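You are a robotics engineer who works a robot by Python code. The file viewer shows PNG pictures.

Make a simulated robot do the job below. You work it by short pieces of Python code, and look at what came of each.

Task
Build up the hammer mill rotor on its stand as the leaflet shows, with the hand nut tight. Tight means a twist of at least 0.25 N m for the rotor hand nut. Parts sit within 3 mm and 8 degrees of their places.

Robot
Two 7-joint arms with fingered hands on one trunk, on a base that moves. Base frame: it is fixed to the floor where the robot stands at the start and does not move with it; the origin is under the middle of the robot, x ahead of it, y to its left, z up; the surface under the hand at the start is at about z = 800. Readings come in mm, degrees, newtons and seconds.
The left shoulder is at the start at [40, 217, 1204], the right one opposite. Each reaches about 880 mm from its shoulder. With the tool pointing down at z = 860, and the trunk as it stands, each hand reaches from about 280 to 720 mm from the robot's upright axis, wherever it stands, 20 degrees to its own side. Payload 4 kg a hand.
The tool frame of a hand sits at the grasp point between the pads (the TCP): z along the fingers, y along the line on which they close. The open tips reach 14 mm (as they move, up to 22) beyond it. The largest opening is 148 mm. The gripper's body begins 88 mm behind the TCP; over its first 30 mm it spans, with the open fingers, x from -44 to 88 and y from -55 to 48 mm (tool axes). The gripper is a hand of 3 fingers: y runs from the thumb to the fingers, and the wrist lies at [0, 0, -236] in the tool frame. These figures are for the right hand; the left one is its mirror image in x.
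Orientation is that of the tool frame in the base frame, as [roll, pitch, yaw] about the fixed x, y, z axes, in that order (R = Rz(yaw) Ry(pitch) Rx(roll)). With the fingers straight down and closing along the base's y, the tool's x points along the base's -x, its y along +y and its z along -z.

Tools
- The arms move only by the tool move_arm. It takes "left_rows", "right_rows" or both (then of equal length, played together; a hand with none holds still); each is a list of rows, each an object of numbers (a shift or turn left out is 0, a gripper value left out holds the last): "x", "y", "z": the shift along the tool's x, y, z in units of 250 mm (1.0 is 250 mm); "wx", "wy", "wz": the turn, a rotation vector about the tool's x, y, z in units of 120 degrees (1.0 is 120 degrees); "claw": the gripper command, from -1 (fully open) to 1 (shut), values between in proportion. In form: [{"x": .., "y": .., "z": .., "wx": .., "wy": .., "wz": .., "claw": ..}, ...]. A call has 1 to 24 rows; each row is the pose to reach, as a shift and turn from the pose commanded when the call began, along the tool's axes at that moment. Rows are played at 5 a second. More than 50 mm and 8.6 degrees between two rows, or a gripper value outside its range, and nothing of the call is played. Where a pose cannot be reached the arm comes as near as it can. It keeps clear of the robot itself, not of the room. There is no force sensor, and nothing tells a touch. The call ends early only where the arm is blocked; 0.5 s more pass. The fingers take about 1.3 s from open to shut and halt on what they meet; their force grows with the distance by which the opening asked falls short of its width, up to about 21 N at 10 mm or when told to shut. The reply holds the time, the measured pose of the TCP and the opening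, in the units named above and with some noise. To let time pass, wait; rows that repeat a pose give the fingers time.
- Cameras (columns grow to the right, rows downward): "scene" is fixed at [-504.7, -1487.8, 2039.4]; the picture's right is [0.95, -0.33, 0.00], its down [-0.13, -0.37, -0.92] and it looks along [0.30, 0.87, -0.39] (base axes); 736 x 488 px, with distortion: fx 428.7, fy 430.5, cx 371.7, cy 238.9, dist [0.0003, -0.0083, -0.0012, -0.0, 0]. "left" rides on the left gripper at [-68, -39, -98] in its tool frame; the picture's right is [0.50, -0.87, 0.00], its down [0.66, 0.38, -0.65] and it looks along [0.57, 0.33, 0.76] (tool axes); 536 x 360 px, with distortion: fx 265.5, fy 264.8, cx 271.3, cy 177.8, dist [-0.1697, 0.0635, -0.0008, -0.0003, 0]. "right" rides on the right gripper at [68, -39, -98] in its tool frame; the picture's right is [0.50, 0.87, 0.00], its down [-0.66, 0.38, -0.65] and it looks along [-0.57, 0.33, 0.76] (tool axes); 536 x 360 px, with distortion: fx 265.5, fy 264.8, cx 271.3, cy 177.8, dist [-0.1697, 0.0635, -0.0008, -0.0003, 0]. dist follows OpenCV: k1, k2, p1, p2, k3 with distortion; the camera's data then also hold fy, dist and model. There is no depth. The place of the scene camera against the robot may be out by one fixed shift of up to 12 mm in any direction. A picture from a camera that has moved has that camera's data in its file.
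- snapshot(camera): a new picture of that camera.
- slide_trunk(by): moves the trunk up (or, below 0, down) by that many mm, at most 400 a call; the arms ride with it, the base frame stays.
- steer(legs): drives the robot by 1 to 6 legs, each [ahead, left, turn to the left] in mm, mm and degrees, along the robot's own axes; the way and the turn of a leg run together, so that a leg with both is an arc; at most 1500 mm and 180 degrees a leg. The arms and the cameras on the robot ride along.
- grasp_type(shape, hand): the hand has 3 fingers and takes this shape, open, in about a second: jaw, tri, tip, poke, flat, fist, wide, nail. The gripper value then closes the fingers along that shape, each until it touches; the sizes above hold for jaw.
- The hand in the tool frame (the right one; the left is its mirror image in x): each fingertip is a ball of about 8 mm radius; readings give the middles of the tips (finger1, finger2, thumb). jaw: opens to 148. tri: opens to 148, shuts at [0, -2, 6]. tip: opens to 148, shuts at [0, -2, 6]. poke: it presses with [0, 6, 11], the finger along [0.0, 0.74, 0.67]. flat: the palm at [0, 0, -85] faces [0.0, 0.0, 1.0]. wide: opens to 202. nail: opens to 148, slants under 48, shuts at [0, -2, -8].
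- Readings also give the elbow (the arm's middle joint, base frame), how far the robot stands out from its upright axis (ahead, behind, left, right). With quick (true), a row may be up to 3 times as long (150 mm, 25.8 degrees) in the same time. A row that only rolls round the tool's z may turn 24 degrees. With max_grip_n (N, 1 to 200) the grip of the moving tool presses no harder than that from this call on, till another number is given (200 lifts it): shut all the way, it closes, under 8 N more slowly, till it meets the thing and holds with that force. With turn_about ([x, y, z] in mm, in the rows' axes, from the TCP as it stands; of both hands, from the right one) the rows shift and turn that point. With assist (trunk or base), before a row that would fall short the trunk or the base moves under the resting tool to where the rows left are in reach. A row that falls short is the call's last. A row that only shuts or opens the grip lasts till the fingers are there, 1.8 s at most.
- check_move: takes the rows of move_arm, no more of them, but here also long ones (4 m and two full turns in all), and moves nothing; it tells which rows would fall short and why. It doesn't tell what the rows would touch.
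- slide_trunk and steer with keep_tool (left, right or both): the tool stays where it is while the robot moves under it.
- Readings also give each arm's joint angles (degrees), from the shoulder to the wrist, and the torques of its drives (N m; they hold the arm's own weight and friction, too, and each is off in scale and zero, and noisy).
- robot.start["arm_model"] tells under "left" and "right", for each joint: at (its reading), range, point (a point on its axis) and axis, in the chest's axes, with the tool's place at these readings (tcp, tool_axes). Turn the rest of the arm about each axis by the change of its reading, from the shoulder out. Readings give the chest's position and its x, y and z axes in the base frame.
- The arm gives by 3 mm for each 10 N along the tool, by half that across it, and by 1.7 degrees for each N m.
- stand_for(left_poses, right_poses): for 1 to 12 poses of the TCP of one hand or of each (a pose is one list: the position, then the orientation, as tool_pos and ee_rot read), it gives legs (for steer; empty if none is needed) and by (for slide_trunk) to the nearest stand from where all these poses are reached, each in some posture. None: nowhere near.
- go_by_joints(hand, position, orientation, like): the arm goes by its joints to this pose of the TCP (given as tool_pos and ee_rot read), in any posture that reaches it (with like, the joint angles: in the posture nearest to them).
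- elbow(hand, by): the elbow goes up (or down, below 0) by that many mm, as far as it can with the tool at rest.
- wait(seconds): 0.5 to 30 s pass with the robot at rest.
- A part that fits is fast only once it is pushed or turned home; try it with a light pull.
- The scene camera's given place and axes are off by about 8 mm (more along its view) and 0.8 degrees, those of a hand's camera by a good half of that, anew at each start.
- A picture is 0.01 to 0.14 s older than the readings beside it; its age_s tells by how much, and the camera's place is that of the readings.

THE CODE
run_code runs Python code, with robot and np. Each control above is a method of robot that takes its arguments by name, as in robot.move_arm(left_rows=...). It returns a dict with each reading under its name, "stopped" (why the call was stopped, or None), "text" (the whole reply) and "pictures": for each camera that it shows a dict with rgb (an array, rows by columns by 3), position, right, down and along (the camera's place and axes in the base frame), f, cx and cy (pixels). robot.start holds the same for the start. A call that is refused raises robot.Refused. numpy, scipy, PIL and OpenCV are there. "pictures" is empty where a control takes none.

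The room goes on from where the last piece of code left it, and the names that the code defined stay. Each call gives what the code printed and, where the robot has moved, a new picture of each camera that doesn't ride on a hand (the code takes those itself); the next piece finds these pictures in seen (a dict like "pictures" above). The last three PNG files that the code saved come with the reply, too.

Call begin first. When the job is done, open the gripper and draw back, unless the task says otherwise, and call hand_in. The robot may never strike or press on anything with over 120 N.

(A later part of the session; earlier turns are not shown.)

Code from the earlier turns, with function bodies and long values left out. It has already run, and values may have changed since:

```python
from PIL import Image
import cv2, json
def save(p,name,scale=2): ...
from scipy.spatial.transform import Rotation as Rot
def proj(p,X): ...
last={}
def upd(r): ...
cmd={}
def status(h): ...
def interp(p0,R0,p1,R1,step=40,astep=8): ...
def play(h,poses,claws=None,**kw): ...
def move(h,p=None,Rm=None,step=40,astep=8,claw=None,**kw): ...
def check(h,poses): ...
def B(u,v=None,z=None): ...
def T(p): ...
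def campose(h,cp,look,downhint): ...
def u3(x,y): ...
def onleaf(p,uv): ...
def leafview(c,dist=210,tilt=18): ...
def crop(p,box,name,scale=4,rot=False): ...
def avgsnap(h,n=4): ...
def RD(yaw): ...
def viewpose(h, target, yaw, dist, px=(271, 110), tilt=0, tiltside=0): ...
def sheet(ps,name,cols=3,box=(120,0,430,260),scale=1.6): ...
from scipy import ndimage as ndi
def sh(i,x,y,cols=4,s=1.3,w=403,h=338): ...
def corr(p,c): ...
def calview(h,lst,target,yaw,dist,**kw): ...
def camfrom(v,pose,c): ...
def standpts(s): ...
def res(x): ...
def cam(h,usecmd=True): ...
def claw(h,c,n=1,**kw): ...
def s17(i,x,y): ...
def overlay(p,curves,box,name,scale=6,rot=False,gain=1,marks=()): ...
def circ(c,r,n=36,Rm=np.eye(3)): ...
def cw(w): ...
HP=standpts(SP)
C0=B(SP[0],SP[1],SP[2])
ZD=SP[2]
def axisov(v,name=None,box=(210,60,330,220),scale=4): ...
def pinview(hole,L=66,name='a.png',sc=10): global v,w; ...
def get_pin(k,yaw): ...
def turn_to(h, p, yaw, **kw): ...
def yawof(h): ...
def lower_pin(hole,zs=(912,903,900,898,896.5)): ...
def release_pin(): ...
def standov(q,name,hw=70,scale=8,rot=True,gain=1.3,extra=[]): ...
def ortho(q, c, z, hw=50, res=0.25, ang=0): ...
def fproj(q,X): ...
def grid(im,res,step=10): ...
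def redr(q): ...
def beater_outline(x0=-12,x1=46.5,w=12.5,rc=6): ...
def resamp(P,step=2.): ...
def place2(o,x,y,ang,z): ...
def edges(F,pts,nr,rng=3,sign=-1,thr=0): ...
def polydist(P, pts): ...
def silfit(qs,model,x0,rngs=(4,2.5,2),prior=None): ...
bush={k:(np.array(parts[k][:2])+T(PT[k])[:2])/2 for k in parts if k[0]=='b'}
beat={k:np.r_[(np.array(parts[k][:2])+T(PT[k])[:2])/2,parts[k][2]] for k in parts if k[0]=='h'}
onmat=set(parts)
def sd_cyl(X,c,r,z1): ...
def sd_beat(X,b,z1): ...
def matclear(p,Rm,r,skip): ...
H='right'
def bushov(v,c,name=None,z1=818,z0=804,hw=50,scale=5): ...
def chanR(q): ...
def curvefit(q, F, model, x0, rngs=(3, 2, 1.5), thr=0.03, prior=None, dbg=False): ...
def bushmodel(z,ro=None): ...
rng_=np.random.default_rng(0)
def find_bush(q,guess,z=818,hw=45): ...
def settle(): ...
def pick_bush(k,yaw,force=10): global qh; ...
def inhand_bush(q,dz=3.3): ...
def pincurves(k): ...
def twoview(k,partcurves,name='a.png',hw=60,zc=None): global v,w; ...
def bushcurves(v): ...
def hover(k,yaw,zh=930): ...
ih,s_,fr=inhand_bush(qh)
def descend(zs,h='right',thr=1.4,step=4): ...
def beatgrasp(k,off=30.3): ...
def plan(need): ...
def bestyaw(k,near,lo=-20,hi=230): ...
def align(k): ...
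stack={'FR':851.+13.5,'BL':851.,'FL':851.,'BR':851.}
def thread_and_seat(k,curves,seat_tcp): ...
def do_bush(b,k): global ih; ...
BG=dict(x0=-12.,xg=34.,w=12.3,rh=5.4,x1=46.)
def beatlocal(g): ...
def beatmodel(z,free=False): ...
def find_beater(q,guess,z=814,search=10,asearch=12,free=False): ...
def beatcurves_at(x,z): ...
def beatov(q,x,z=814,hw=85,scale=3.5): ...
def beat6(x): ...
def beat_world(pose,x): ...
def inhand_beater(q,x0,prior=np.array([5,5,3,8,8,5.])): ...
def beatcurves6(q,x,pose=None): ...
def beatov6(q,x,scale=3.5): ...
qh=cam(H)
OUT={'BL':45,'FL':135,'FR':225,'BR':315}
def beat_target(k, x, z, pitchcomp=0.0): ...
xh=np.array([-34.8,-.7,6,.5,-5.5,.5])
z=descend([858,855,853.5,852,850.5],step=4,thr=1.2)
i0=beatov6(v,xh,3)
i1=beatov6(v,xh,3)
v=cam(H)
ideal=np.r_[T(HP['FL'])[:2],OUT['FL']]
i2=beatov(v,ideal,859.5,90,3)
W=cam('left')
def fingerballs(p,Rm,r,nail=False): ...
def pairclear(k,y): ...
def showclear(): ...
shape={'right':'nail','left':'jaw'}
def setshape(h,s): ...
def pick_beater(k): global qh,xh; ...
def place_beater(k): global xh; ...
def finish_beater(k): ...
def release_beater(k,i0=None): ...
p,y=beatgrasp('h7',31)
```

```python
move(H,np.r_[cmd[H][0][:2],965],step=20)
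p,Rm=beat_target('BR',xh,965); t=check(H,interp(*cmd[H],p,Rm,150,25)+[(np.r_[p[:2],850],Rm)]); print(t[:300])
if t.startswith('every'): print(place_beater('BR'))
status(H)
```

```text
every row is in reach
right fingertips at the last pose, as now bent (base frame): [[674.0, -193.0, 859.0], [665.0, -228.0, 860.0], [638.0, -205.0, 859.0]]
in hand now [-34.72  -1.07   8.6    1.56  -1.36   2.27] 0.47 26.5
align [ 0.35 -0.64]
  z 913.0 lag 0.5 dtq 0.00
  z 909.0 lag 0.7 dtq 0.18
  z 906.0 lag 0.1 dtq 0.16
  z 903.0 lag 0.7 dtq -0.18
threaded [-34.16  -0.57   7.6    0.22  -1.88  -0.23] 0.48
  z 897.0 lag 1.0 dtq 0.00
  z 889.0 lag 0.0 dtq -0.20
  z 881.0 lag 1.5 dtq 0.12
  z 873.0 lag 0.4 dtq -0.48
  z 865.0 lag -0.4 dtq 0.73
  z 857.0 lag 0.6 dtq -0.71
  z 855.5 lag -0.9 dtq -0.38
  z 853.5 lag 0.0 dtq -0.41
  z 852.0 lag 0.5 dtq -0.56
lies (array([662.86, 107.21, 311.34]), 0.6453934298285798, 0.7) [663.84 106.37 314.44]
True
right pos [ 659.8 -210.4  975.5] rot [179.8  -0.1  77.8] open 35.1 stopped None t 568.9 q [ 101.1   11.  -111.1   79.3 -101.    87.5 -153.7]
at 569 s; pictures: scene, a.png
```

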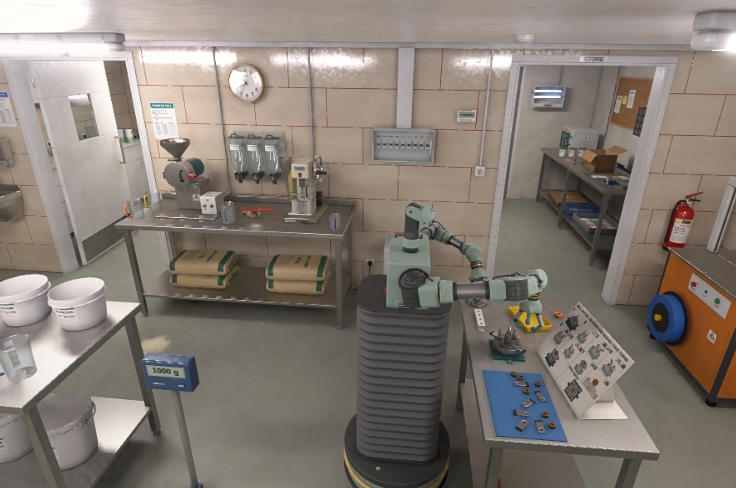

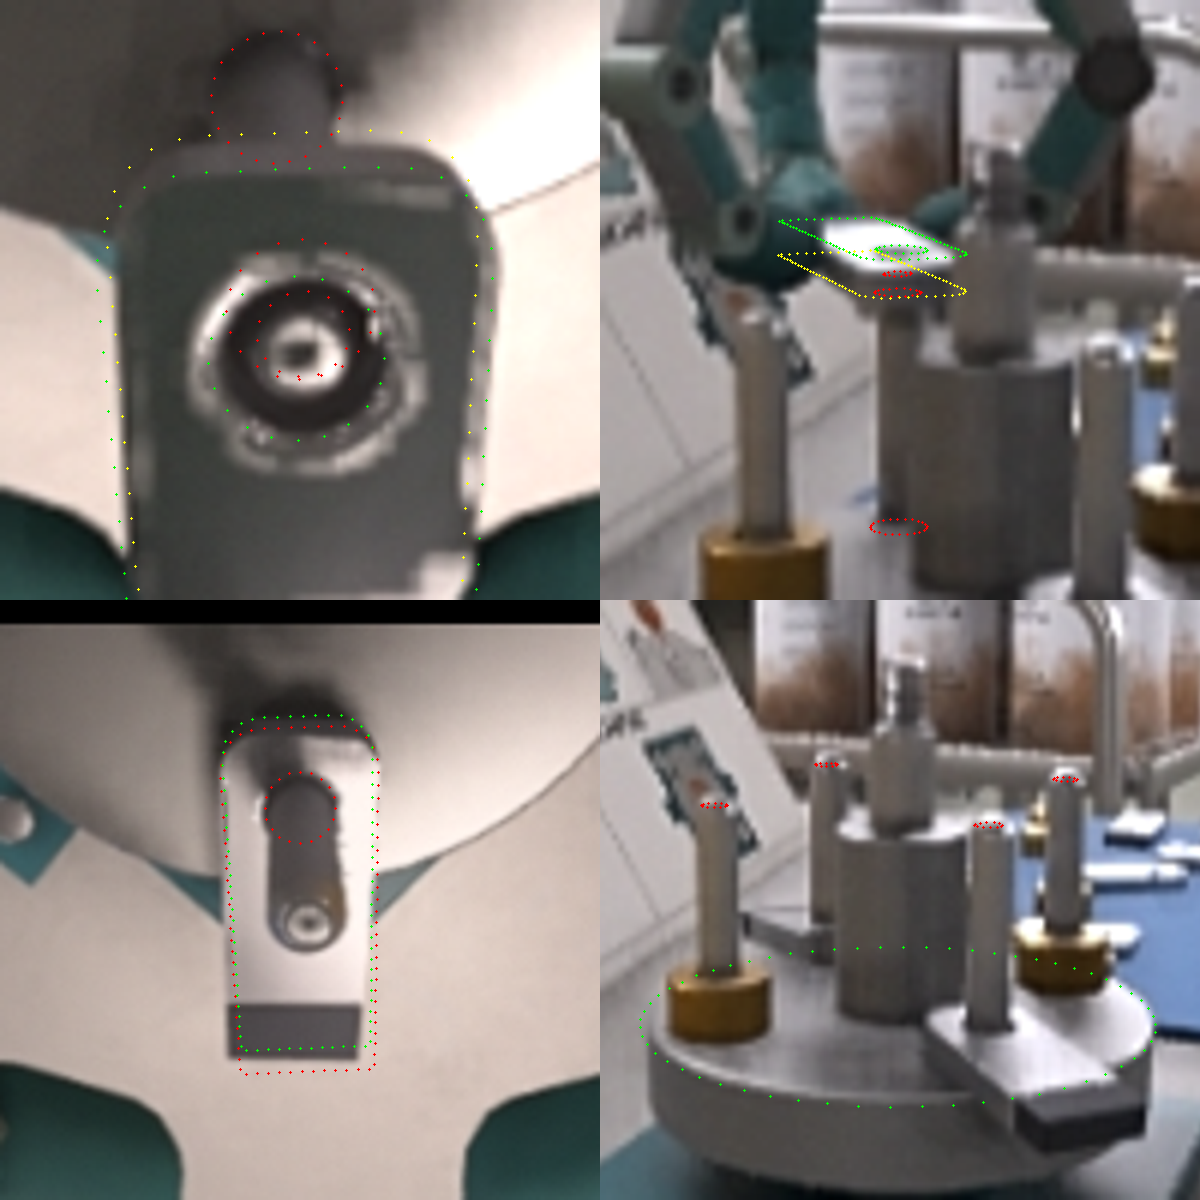

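```python
def world_yaw(q,x):
    c,Rb=beat_world(q['tool'],x); d=T(Rb[:,0]); return np.degrees(np.arctan2(d[1],d[0]))
def yaw_absfit(q,k,z,guess=0):
    # long edges of the dark end and the grey part, either polarity; hole fixed near the pin
    rgb=ndi.gaussian_filter(np.log(q['rgb'].astype(float)+15),(.6,.6,0)); G=[np.gradient(rgb[...,i]) for i in range(3)]
    xs=np.arange(-4,45,1.); P_=np.r_[np.c_[xs,0*xs+BG['w']-.1],np.c_[xs,0*xs-BG['w']+.1]]; best=(-1,0,0); t=T(HP[k])
    wgt=np.where(P_[:,0]>35,3,1.)
    for da in np.arange(guess-9,guess+9.1,.25):
        a=OUT[k]+da; lat=np.array([-np.sin(np.radians(a)),np.cos(np.radians(a))])
        for dl in np.arange(-1.5,1.6,.25):
            X=place2(P_,t[0]+lat[0]*dl,t[1]+lat[1]*dl,a,z); p=fproj(q,X); n=fproj(q,X+B(np.r_[lat*.2,0]))-p; n/=np.linalg.norm(n,axis=1,keepdims=True)
            g=np.sqrt(sum((ndi.map_coordinates(gx,[p[:,1],p[:,0]],order=1)*n[:,0]+ndi.map_coordinates(gy,[p[:,1],p[:,0]],order=1)*n[:,1])**2 for gy,gx in G))
            s=(np.sqrt(g)*wgt).mean()-.01*dl*dl
            if s>best[0]: best=(s,da,dl)
    return best[1],best[2]
def swing(k,da):
    Rz=Rot.from_euler('z',da,degrees=True).as_matrix(); c=np.r_[HP[k][:2],0]; move(H,c+Rz@(cmd[H][0]-c),Rz@cmd[H][1])
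k='BR'
p,Rm=beat_target(k,np.array([-33,0,8,0,0,0.]),930); move(H,p,Rm); settle(); q=cam(H); print('before',yaw_absfit(q,k,859))
move(H,np.r_[p[:2],872],step=12); z=descend([866,858,854,852.5]); print(z)
claw(H,1,max_grip_n=4); settle(); q=cam(H); da,dl=yaw_absfit(q,k,860); print('held',da,dl); i0=beatov(q,np.r_[T(HP[k])[:2],OUT[k]],860,90,3)
if abs(da)>.8: swing(k,-da); settle(); q=cam(H); print('after',yaw_absfit(q,k,860))
claw(H,cw(30)); claw(H,cw(37)); move(H,cmd[H][0]+[0,0,16],step=4); move(H,np.r_[cmd[H][0][:2],930],step=12); settle(); q=cam(H)
print('lies',yaw_absfit(q,k,859)); i1=beatov(q,np.r_[T(HP[k])[:2],OUT[k]],859,90,3); move(H,np.r_[cmd[H][0][:2],975])
Image.fromarray(np.hstack([i0,i1])).save('a.png')
```

```text
before (np.float64(-3.0), np.float64(0.25))
  z 866.0 lag 1.4 dtq 0.00
  z 858.0 lag 0.3 dtq 0.13
  z 854.0 lag 1.2 dtq -0.34
  z 852.5 lag 1.1 dtq 0.62
None
held -1.5 0.25
after (np.float64(1.5), np.float64(-0.25))
lies (np.float64(-1.0), np.float64(0.0))
at 587 s; pictures: scene, a.png
```

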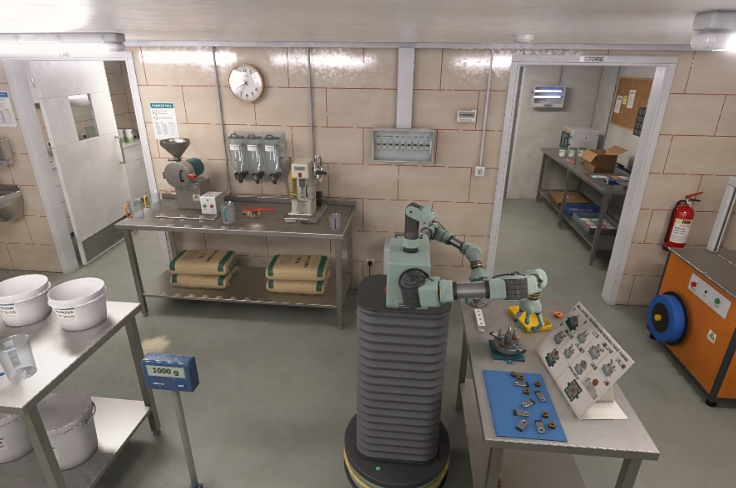

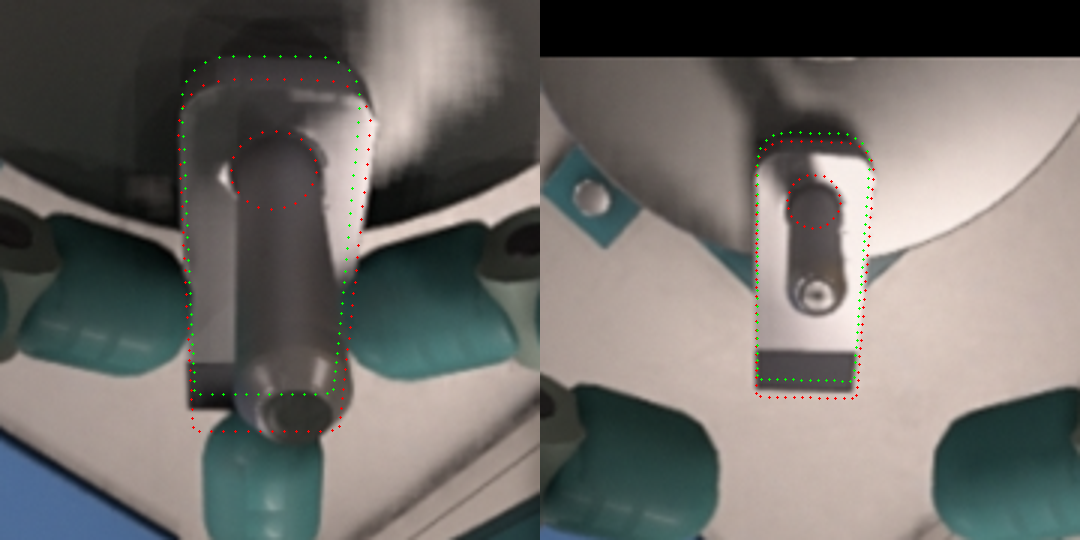

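```python
def release_beater(k,i0=None):
    q=cam(H); da,dl=yaw_absfit(q,k,stack[k]+9); print('held yaw',da,dl)
    if abs(da)>1.4: swing(k,-da*.7); settle(); print('after swing',yaw_absfit(cam(H),k,stack[k]+9))
    claw(H,cw(30)); claw(H,cw(37)); move(H,cmd[H][0]+[0,0,16],step=4); move(H,np.r_[cmd[H][0][:2],930],step=12); settle(); q=cam(H)
    stack[k]+=8.5; ideal=np.r_[T(HP[k])[:2],OUT[k]]; print('lies',yaw_absfit(q,k,stack[k]-1))
    i1=beatov(q,ideal,stack[k],75,4); move(H,np.r_[cmd[H][0][:2],975]); W=cam('left'); i2=standov(W,None,hw=50,scale=6)[:,90:690]
    Image.fromarray(np.vstack(([i0] if i0 is not None else [])+[np.hstack([i1,i2])])).save('a.png'); return True
def leave_stand(yaw=None):
    move(H,np.r_[cmd[H][0][:2],975]); turn_to(H,B(600,-30,975),yawof(H) if yaw is None else yaw)
def go_bush(b,k):
    leave_stand(); setshape(H,'tri'); return do_bush(b,k)
print(go_bush('b7','BR'))
```

```text
b7 yaw 100 clear 5.3
seen b7 [ 708.55 -309.65   12.75    5.09] 0.54 0.99 moved [-1.23  0.69]
NOT WHERE EXPECTED
None
at 599 s; pictures: scene, a.png
```

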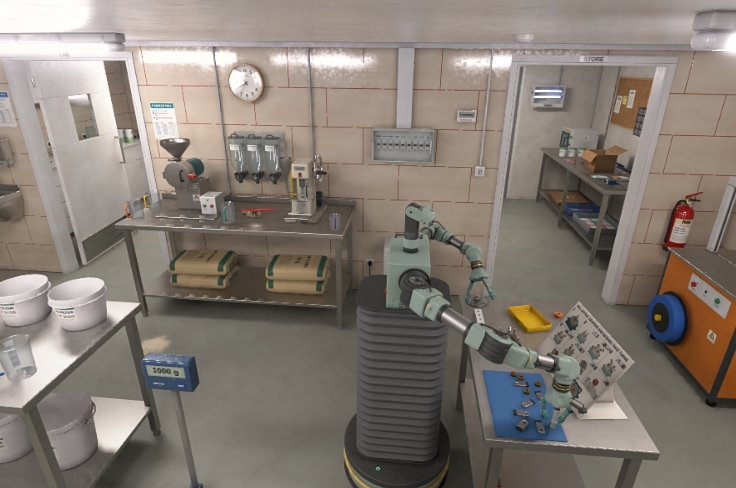

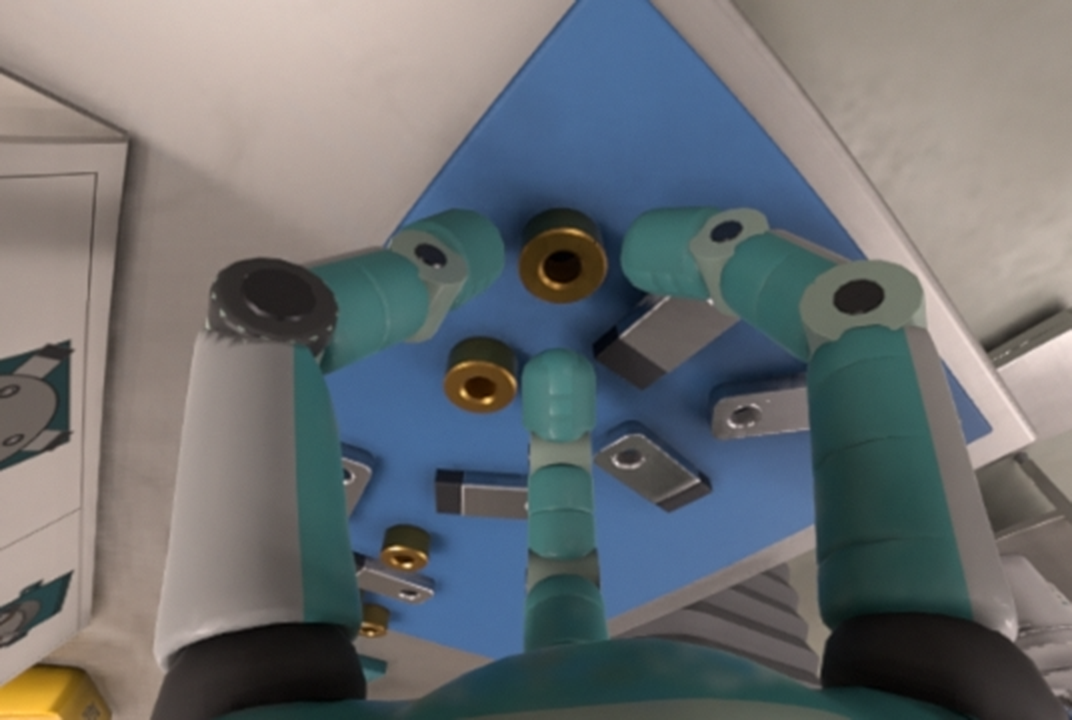

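```python
def find_bush(q,guess,z=818,hw=45):
    res=.5; im=ortho(q,B(np.r_[guess,0]),z,hw,res).astype(float); F=np.clip((im[...,0]-im[...,2]*.9),0,40)*np.clip((im[...,0]-40)/15,0,1); F+=rng_.normal(0,2,F.shape)
    g=(np.arange(61)-30)*res; rr=np.hypot(*np.meshgrid(g,g)); tm=((rr<12)&(rr>6)).astype(np.float32)
    sc_=cv2.matchTemplate(F.astype(np.float32),tm,cv2.TM_CCOEFF_NORMED); n=sc_.shape[0]; gg=(np.arange(n)-(n-1)/2)*res
    sc2=sc_-.003*np.hypot(*np.meshgrid(gg,gg))
    i,j=np.unravel_index(sc2.argmax(),sc_.shape); x0=np.array([guess[0]+gg[j],guess[1]-gg[i],12,5.2])
    x,fr=curvefit(q,chanR(q),bushmodel(z),x0,prior=np.array([9,9,.3,.3]))
    return x,max(float(sc_[i,j]),.61 if (fr>.8 and sc_[i,j]>.4) else 0),float(fr)
print(do_bush('b7','BR'))
```

```text
b7 yaw 100 clear 5.3
seen b7 [ 707.38 -309.96   12.83    5.1 ] 0.93 1.0 moved [-2.4   0.39]
at depth [ 0.65 -0.98] 0.94 821.8
open 20.5 [[16.3, 9.1, 6.5], [-14.4, 7.9, 4.7], [-0.2, -17.0, 7.2]]
in hand [1.1  0.78 3.3 ] 0.82 0.6
align [-0.59  0.94]
  z 927.0 lag 1.3 dtq 0.00
  z 921.0 lag 0.3 dtq 0.59
  z 917.0 lag 0.4 dtq -0.04
  z 912.0 lag 0.7 dtq -0.20
  z 902.0 lag 0.7 dtq 0.00
  z 892.0 lag 0.1 dtq -0.37
  z 882.0 lag 1.6 dtq 0.45
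  z 878.5 lag 1.9 dtq -0.17
  z 876.5 lag 2.1 dtq -0.11
  z 875.0 lag 1.0 dtq -0.32
  z 873.5 lag 1.5 dtq -0.76
True
at 634 s; pictures: scene, a.png
```

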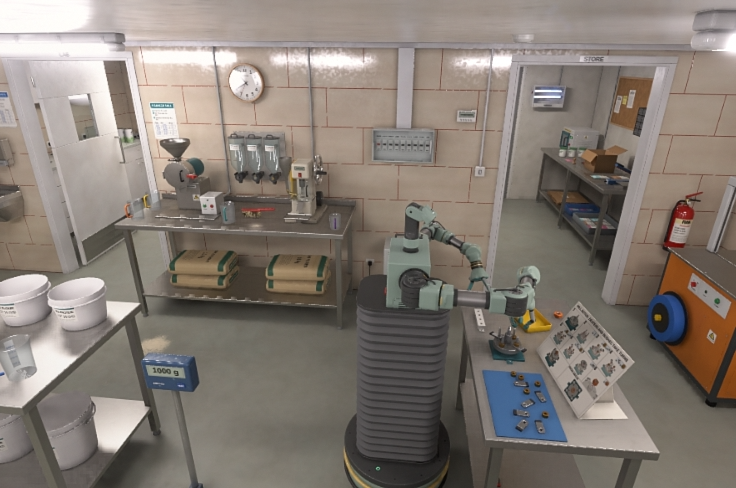

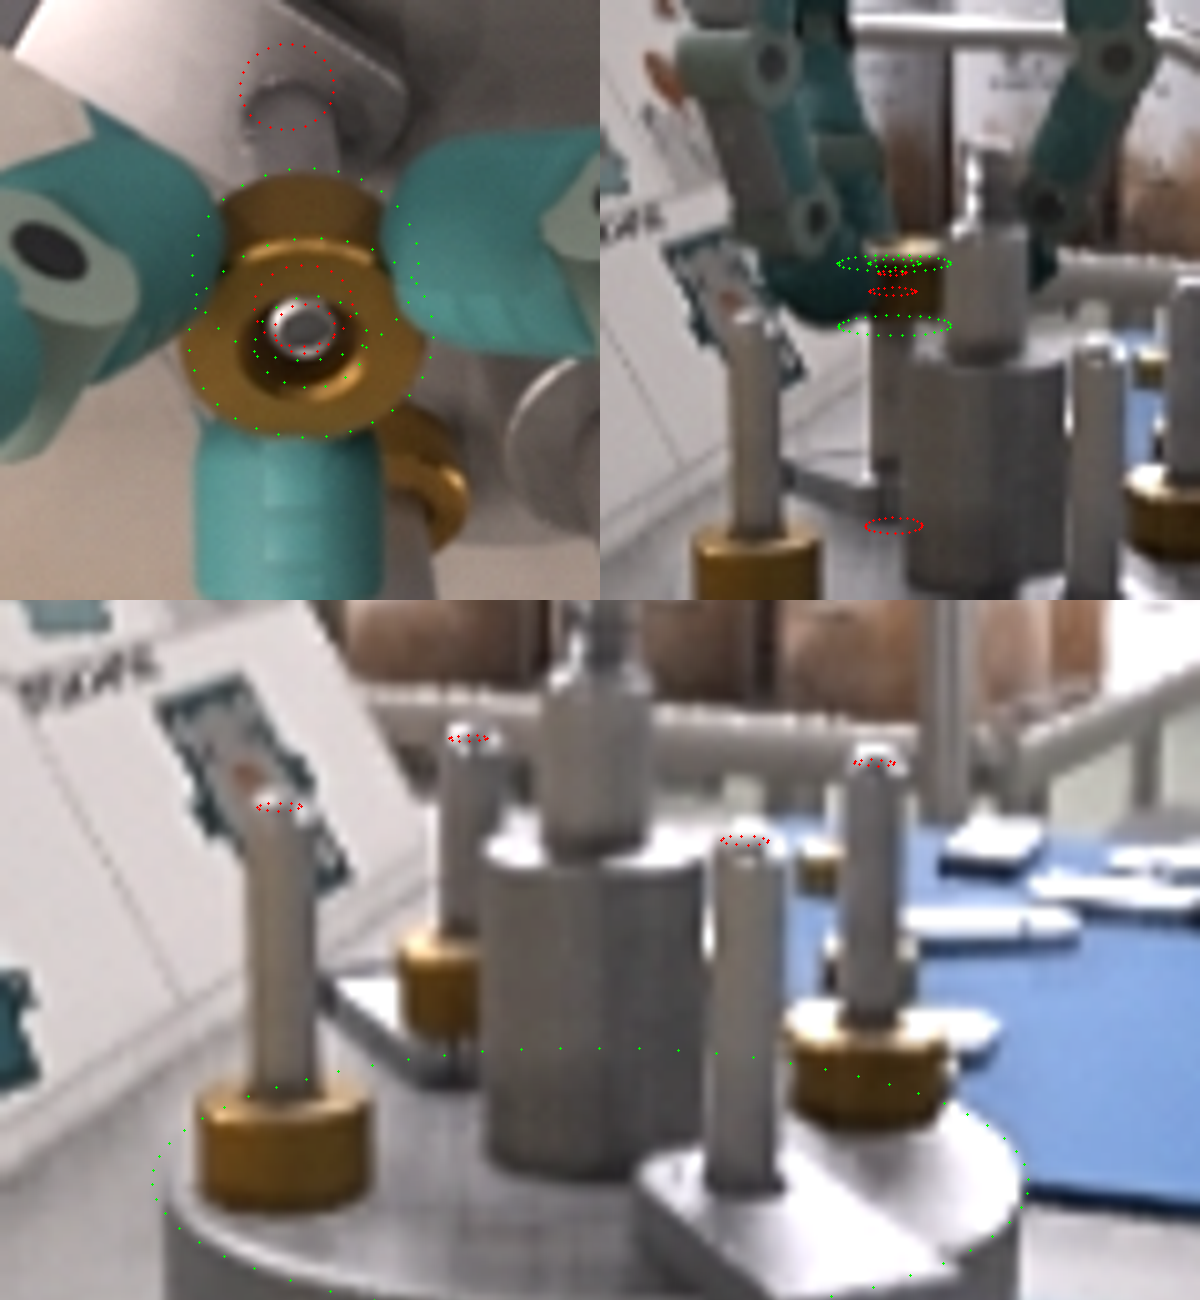

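```python
print(go_bush('b5','FL'))
```

```text
b5 yaw 200 clear 10.5
seen b5 [714.01 -88.16  12.52   4.94] 0.92 0.92 moved [-2.06 -1.26]
at depth [-0.54 -0.86] 1.0 821.9
open 19.4 [[14.9, 8.0, 6.3], [-14.3, 8.8, 4.5], [0.0, -16.4, 6.5]]
in hand [-1.19  1.03  3.31] 0.88 0.81
align [1.07 0.12]
  z 927.0 lag -0.0 dtq 0.00
  z 921.0 lag 1.8 dtq 0.01
  z 917.0 lag 1.6 dtq -0.07
  z 912.0 lag 1.7 dtq -0.42
  z 902.0 lag 0.6 dtq 0.00
  z 892.0 lag 0.3 dtq 0.47
  z 882.0 lag 1.6 dtq -0.52
  z 878.5 lag 1.3 dtq -0.50
  z 876.5 lag 0.9 dtq -0.45
  z 875.0 lag 0.5 dtq 0.11
  z 873.5 lag 1.3 dtq -0.94
True
at 674 s; pictures: scene, a.png
```

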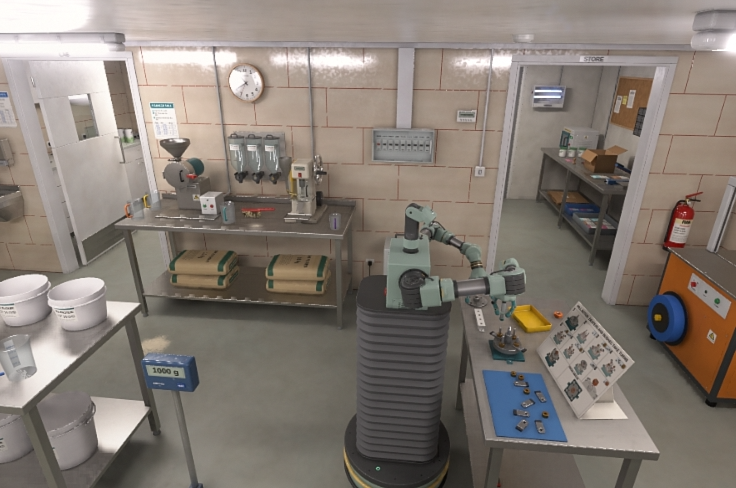

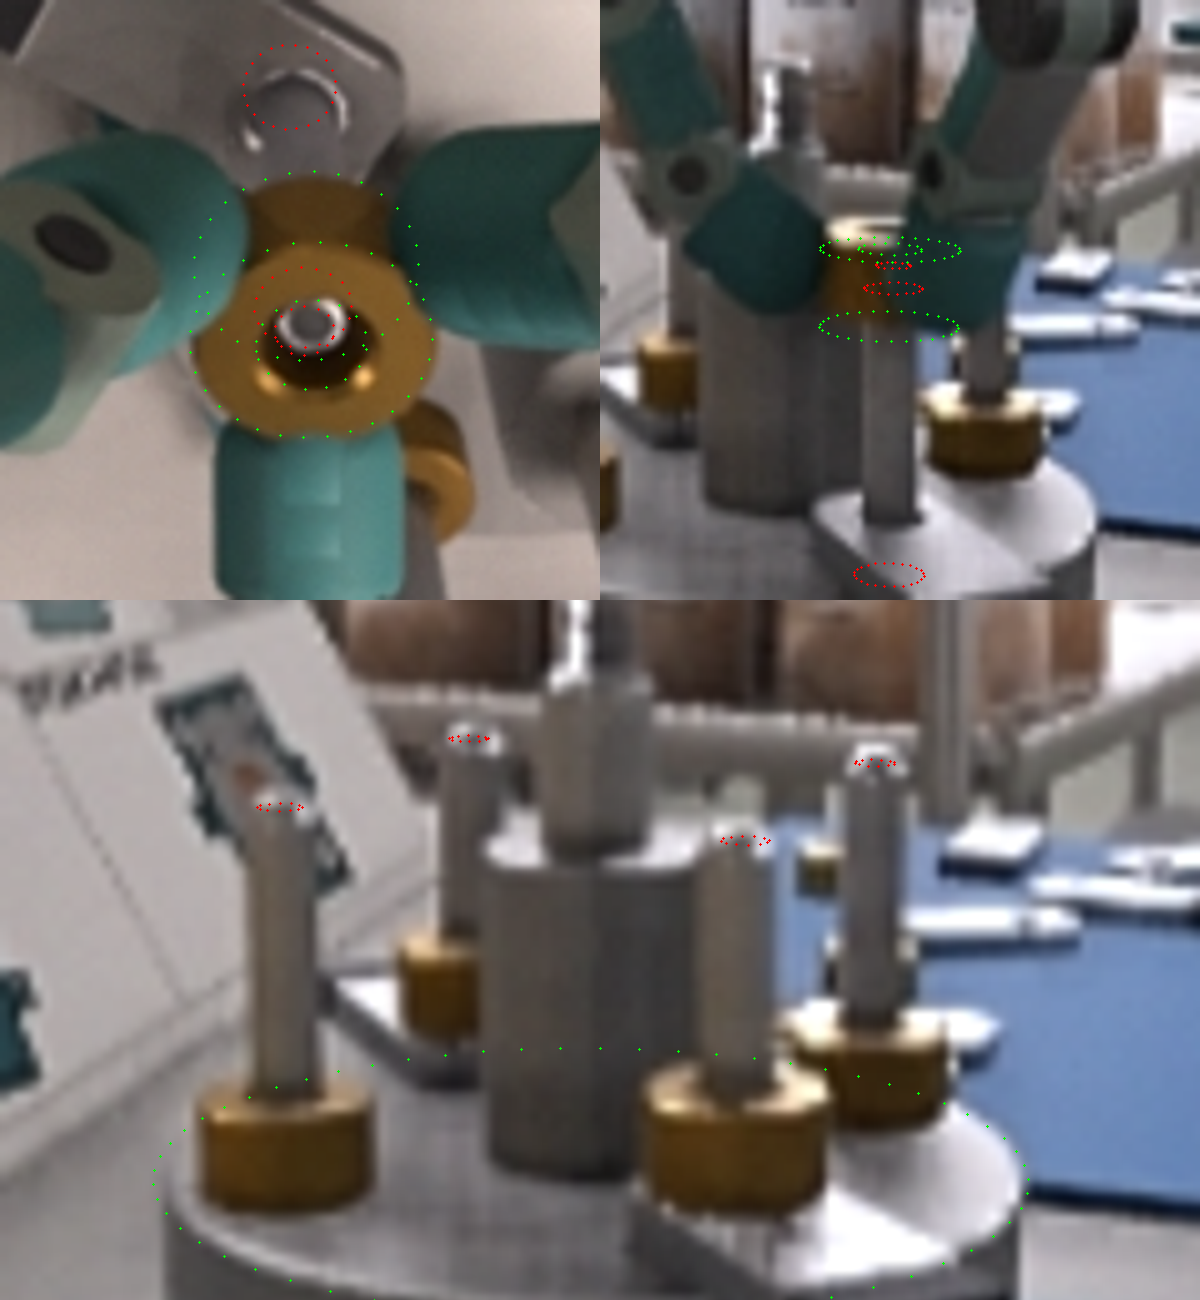

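```python
def go_beater(b,k):
    leave_stand(); 
    if not pick_beater(b): return False
    move(H,np.r_[cmd[H][0][:2],965],step=20)
    y=OUT[k]-30-xh[3]; turn_to(H,B(610,-40,965),(yawof(H)+y)/2,step=25)
    return place_beater(k)
showclear(); print(go_beater('h6','FR'))
```

```text
b0 20 {'h0': 2, 'h2': 2}
b3 110 {'b4': 6, 'h0': 4}
b4 60 {'b3': 7, 'h0': 2}
b6 5 {}
h0 -30 {'b4': -8, 'b3': -5, 'b0': -1}
h1 72 {'h2': -5}
h2 3 {'h1': -8}
h4 143 {'h2': -8, 'h6': -10}
h5 60 {'h6': 2}
h6 199 {'h5': 3, 'h4': 6}
seen h6 [ 612.25 -303.81 -131.45] 0.95 0.95 moved [ 0.38  0.21 -0.04]
  z 816.0 lag -0.2 dtq 0.00
  z 810.0 lag 1.0 dtq 0.48
  z 807.0 lag 0.6 dtq -0.26
  z 805.0 lag 1.2 dtq -0.63
at depth [-32.39   0.35  10.8   -0.01   1.65   1.02] 0.9
open 26.3 in hand [-35.39  -1.24  10.22   1.58   0.4    0.47] 0.83
in hand now [-35.84  -1.35  10.16   1.2   -0.02   0.52] 0.45 26.3
align [ 0.05 -0.96]
  z 913.0 lag 0.6 dtq 0.00
  z 909.0 lag 0.6 dtq -0.32
  z 906.0 lag 0.2 dtq -0.05
  z 903.0 lag 0.3 dtq 0.06
threaded [-35.51  -1.17   9.18   1.02  -0.98  -0.1 ] 0.54
  z 897.0 lag 1.6 dtq 0.00
  z 889.0 lag 0.7 dtq -0.26
  z 881.0 lag 0.9 dtq -0.19
  z 873.0 lag 2.0 dtq -0.01
  z 869.0 lag 1.0 dtq -0.02
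  z 867.0 lag 0.9 dtq -0.55
  z 865.5 lag -0.6 dtq 0.17
held yaw -0.25 -0.25
lies (np.float64(-0.75), np.float64(0.5))
True
at 723 s; pictures: scene, a.png
```

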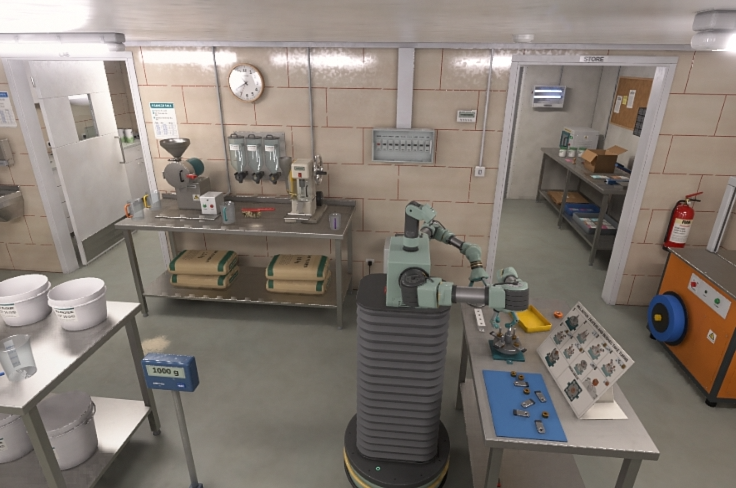

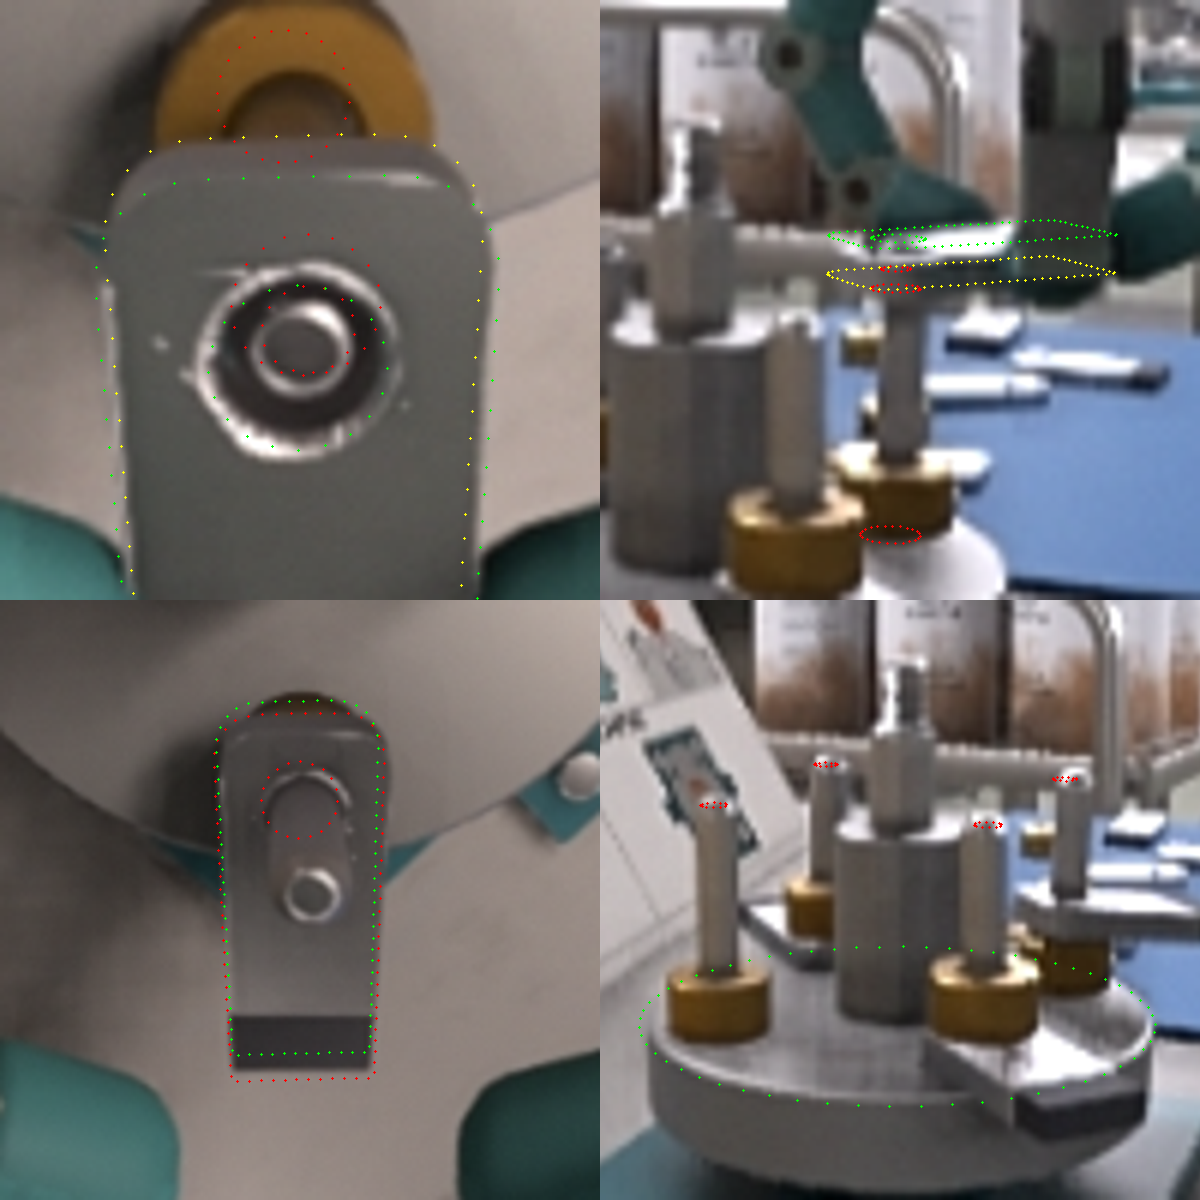

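```python
print(go_beater('h5','BL')); status(H)
```

```text
seen h5 [ 663.95 -334.98   90.09] 0.97 1.0 moved [ 0.21 -0.14 -0.03]
  z 816.0 lag -0.0 dtq 0.00
  z 810.0 lag 0.3 dtq -0.12
  z 807.0 lag 0.3 dtq -0.15
  z 805.0 lag 1.4 dtq -0.96
at depth [-32.18  -0.64   9.89  -0.26   1.01   0.34] 0.97
open 25.6 in hand [-34.44  -0.75   7.36  -0.13  -2.42   1.04] 0.82
in hand now [-34.45  -0.65   8.09  -1.14  -1.84   1.16] 0.61 26.2
align [ 0.88 -0.41]
  z 913.0 lag 0.7 dtq 0.00
  z 909.0 lag 0.8 dtq 0.10
  z 906.0 lag -0.4 dtq -0.00
  z 903.0 lag 0.3 dtq -0.31
threaded [-34.25  -0.7    7.76  -1.32  -1.84   0.91] 0.7
  z 897.0 lag 0.5 dtq 0.00
  z 889.0 lag 0.4 dtq 0.26
  z 881.0 lag 0.7 dtq 0.14
  z 873.0 lag 0.8 dtq 0.25
  z 869.0 lag 1.2 dtq -0.34
  z 867.0 lag 0.8 dtq -0.01
  z 865.5 lag 1.9 dtq -0.39
held yaw -1.0 0.0
lies (np.float64(-2.25), np.float64(0.25))
True
right pos [ 706.5 -103.8  976.2] rot [-179.8    0.   170.1] open 36.3 stopped None t 771.9 q [  87.8   -5.1  -89.5   61.1 -127.3  108.8  106.6]
at 772 s; pictures: scene, a.png
```

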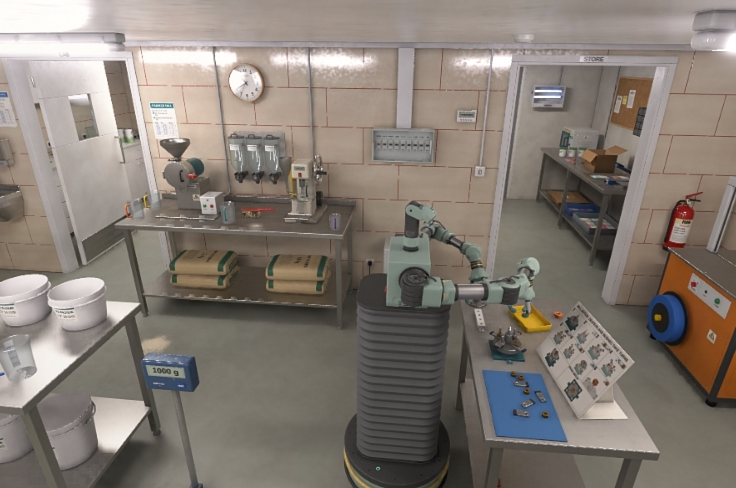

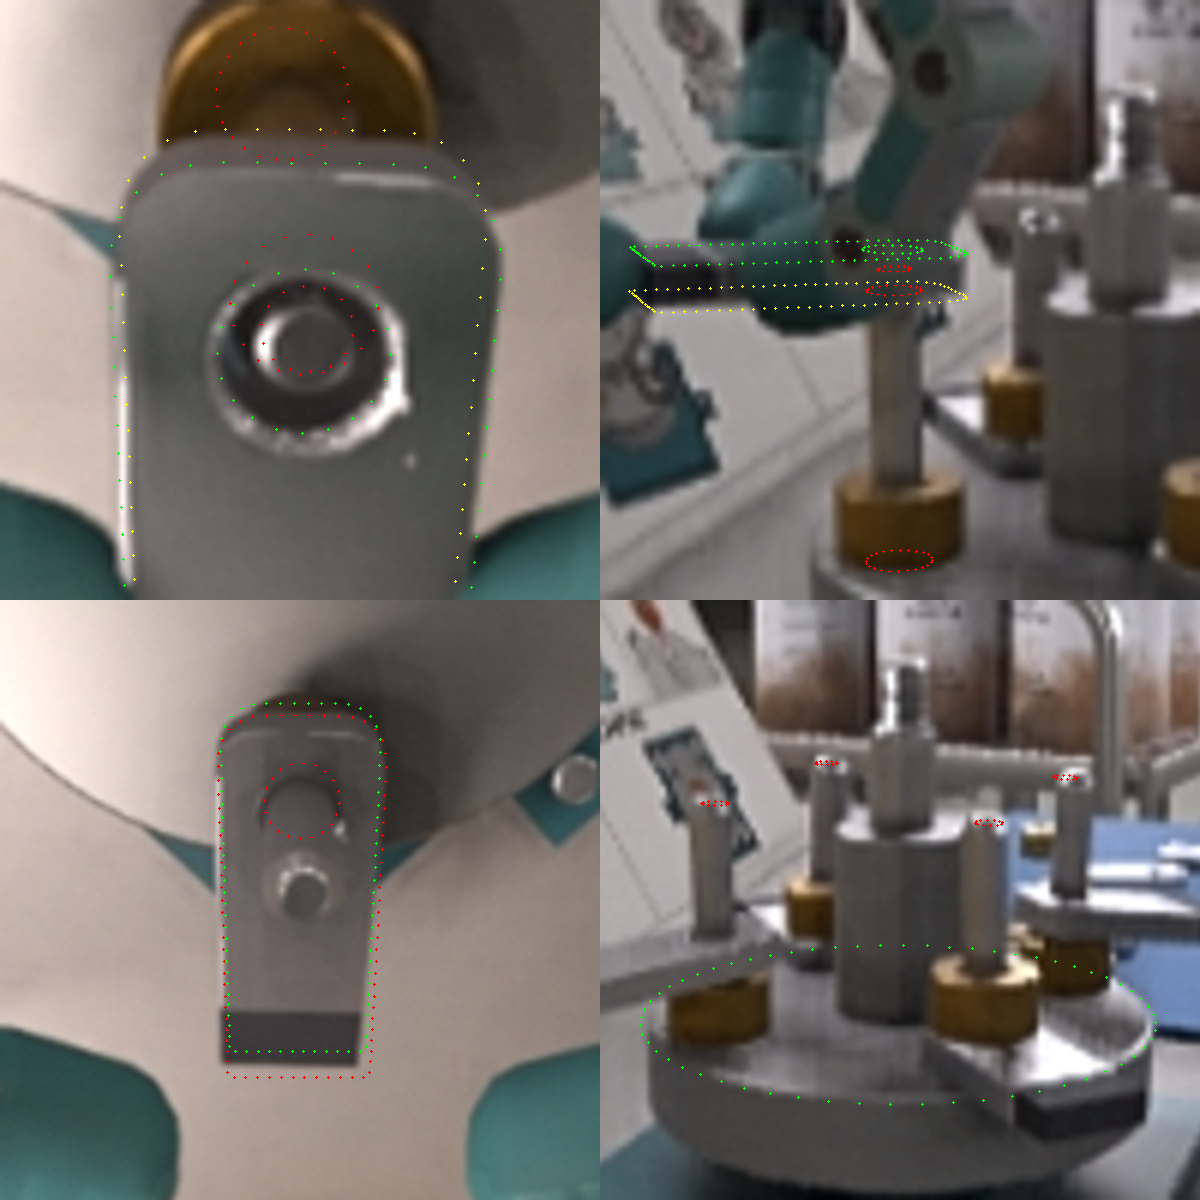

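```python
lean={'FR':1.2,'BL':1.2,'FL':0,'BR':0}
def outv(k): return B(np.cos(np.radians(OUT[k])),np.sin(np.radians(OUT[k])),0)
def ptop(k): return HP[k]+outv(k)*lean[k]
def hover(k,yaw,zh=930):
    move(H,np.r_[cmd[H][0][:2],975],step=35)
    tgt=ptop(k)[:2]-(RD(yaw)@ih)[:2]
    turn_to(H,np.r_[tgt,975],yaw,step=35); move(H,np.r_[tgt,zh],step=15); settle()
    q=cam(H); tp,Rt=q['tool']; e=ptop(k)[:2]-(tp+Rt@ih)[:2]; print('align',T(np.r_[e,0])[:2])
    if np.linalg.norm(e)>1.0: move(H,cmd[H][0]+np.r_[e*.8,0]); settle()
def thread_and_seat(k,curves,seat_tcp):
    z=descend([927,921,917,912])
    i0=twoview(k,curves,None)
    if z is not None:
        print('CONTACT AT PIN TOP'); move(H,np.r_[cmd[H][0][:2],931]); Image.fromarray(i0).save('a.png'); return None
    if lean[k]: move(H,cmd[H][0]-outv(k)*lean[k]*.8-[0,0,3])
    zs=[z for z in np.arange(905,seat_tcp+6,-8)]+[seat_tcp+3,seat_tcp+1,seat_tcp-.5,seat_tcp-2,seat_tcp-3]
    z=descend(zs,step=6,thr=1.6)
    if z is not None and z>seat_tcp+3.5:
        print('EARLY CONTACT'); move(H,cmd[H][0]+[0,0,1.5]); Image.fromarray(np.vstack([i0,twoview(k,curves,None,zc=z)])).save('a.png'); return None
    lean[k]=0
    return i0
print(stack); print(go_bush('b6','FR'))
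```

```text
{'FR': 873.0, 'BL': 873.0, 'FL': 873.0, 'BR': 873.0}
b6 yaw 75 clear 14.0
seen b6 [ 698.81 -258.6    12.43    5.13] 0.9 1.0 moved [-0.38  0.32]
at depth [-0.56  0.35] 1.0 821.9
open 20.8 [[14.6, 9.0, 4.9], [-15.5, 8.7, 5.6], [0.1, -17.3, 5.1]]
in hand [-0.74  1.41  3.3 ] 0.87 0.88
align [ 0.26 -0.39]
  z 927.0 lag 1.0 dtq 0.00
  z 921.0 lag 0.9 dtq 0.41
  z 917.0 lag 1.5 dtq 0.10
  z 912.0 lag 1.6 dtq -0.39
  z 905.0 lag 0.8 dtq 0.00
  z 897.0 lag 1.8 dtq -0.39
  z 892.0 lag 1.4 dtq 0.12
  z 890.0 lag 3.1 dtq -0.44
True
at 807 s; pictures: scene, a.png
```

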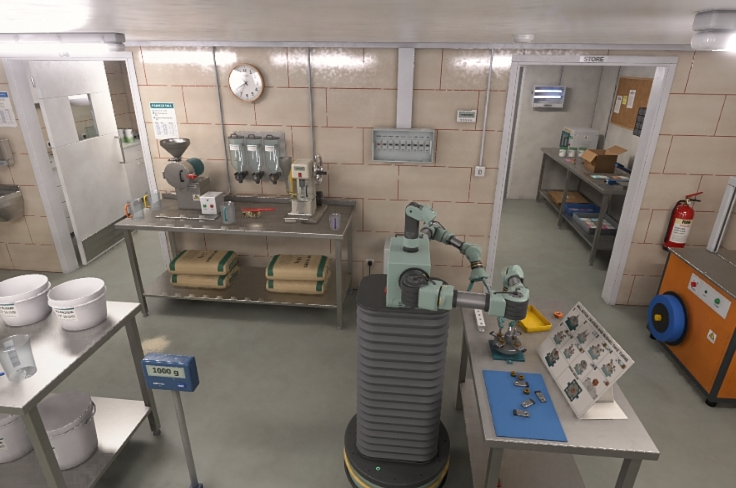

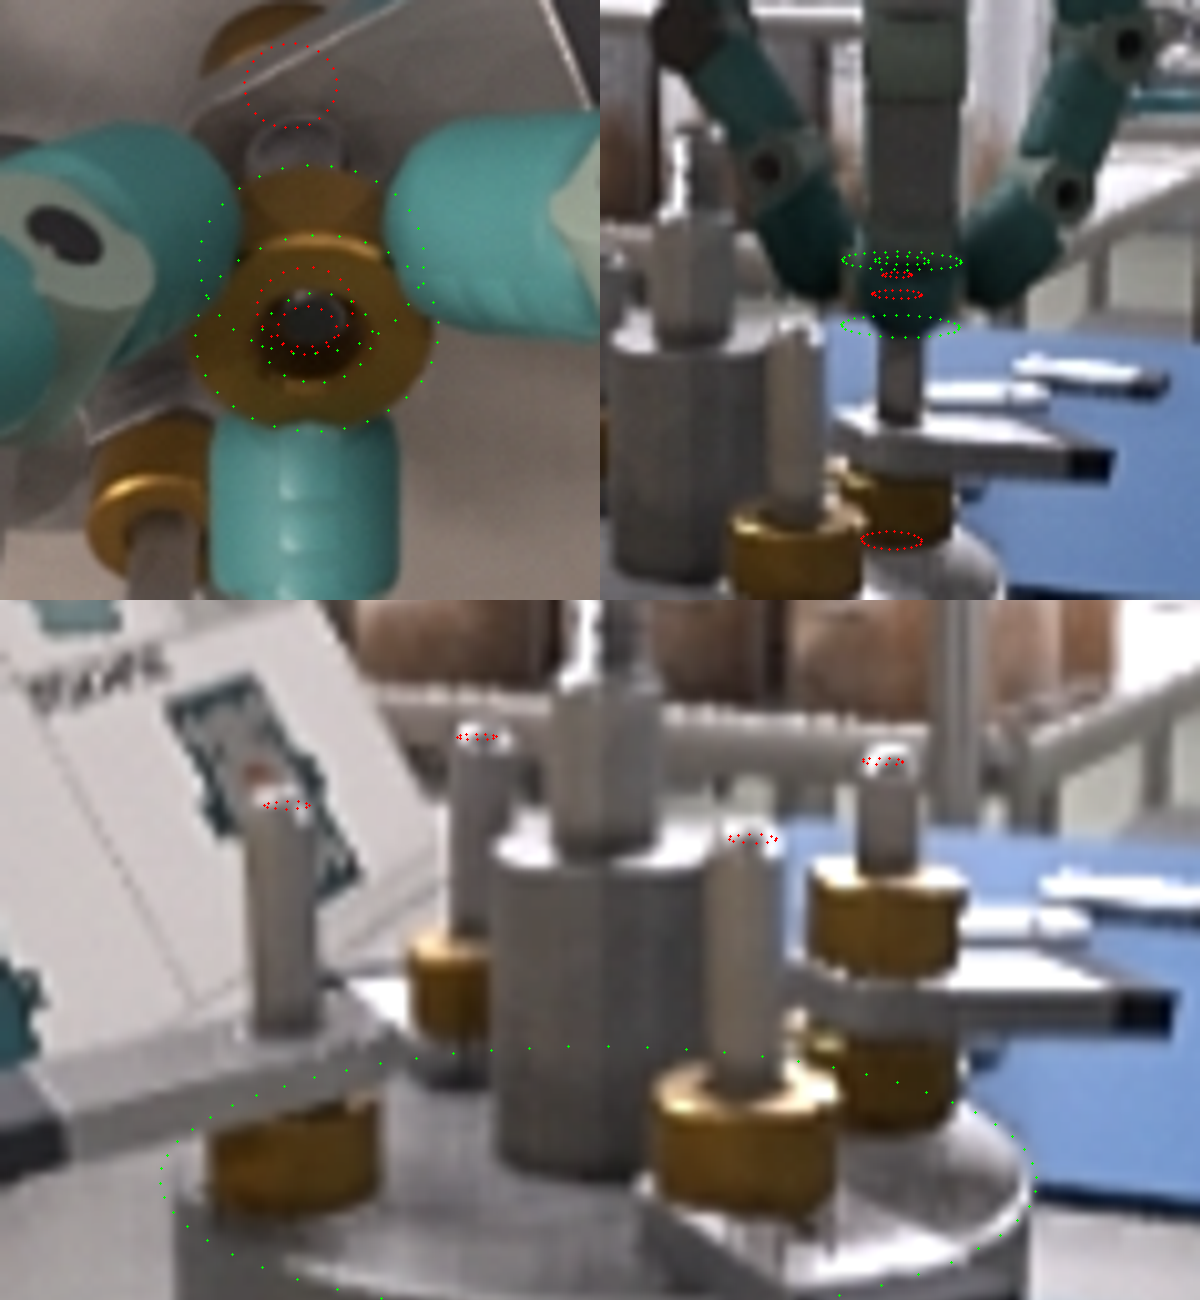

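```python
TB,TH_=13.7,8.2
def ideal_curves(nl):
    cs=[];bs=[]
    for k in OUT:
        z=ZD; t=T(HP[k])
        for L in range(nl[k]):
            isb=(L%2==0)==(k in('FR','BL'))
            if isb: z+=TB; bs.append(circ(np.r_[HP[k][:2],z],12,28))
            else:
                pts,_=resamp(beater_outline(-12,46,12),2.5); cs.append(place2(pts[pts[:,0]>30],t[0],t[1],OUT[k],z)); z+=TH_; cs.append(place2(pts,t[0],t[1],OUT[k],z))
    return [np.vstack(cs),np.vstack(bs),circ(C0,61.5,80),np.vstack([circ(np.r_[HP[k][:2],908.5],3,10) for k in OUT]+[circ(np.r_[C0[:2],900],16,30),circ(np.r_[C0[:2],938],5,12)])]
def idealov(q,nl,name='a.png',hw=(72,42),scale=10,rot=True,gain=1.3):
    c=np.round(proj(q,C0+[0,0,30])).astype(int); return overlay(q,ideal_curves(nl),(c[0]-hw[0],c[1]-hw[1],c[0]+hw[0],c[1]+hw[1]),name,scale,rot,gain)
W=cam('left'); idealov(W,dict(FR=3,BL=2,FL=2,BR=2));
```

```text
at 807 s; pictures: a.png
```

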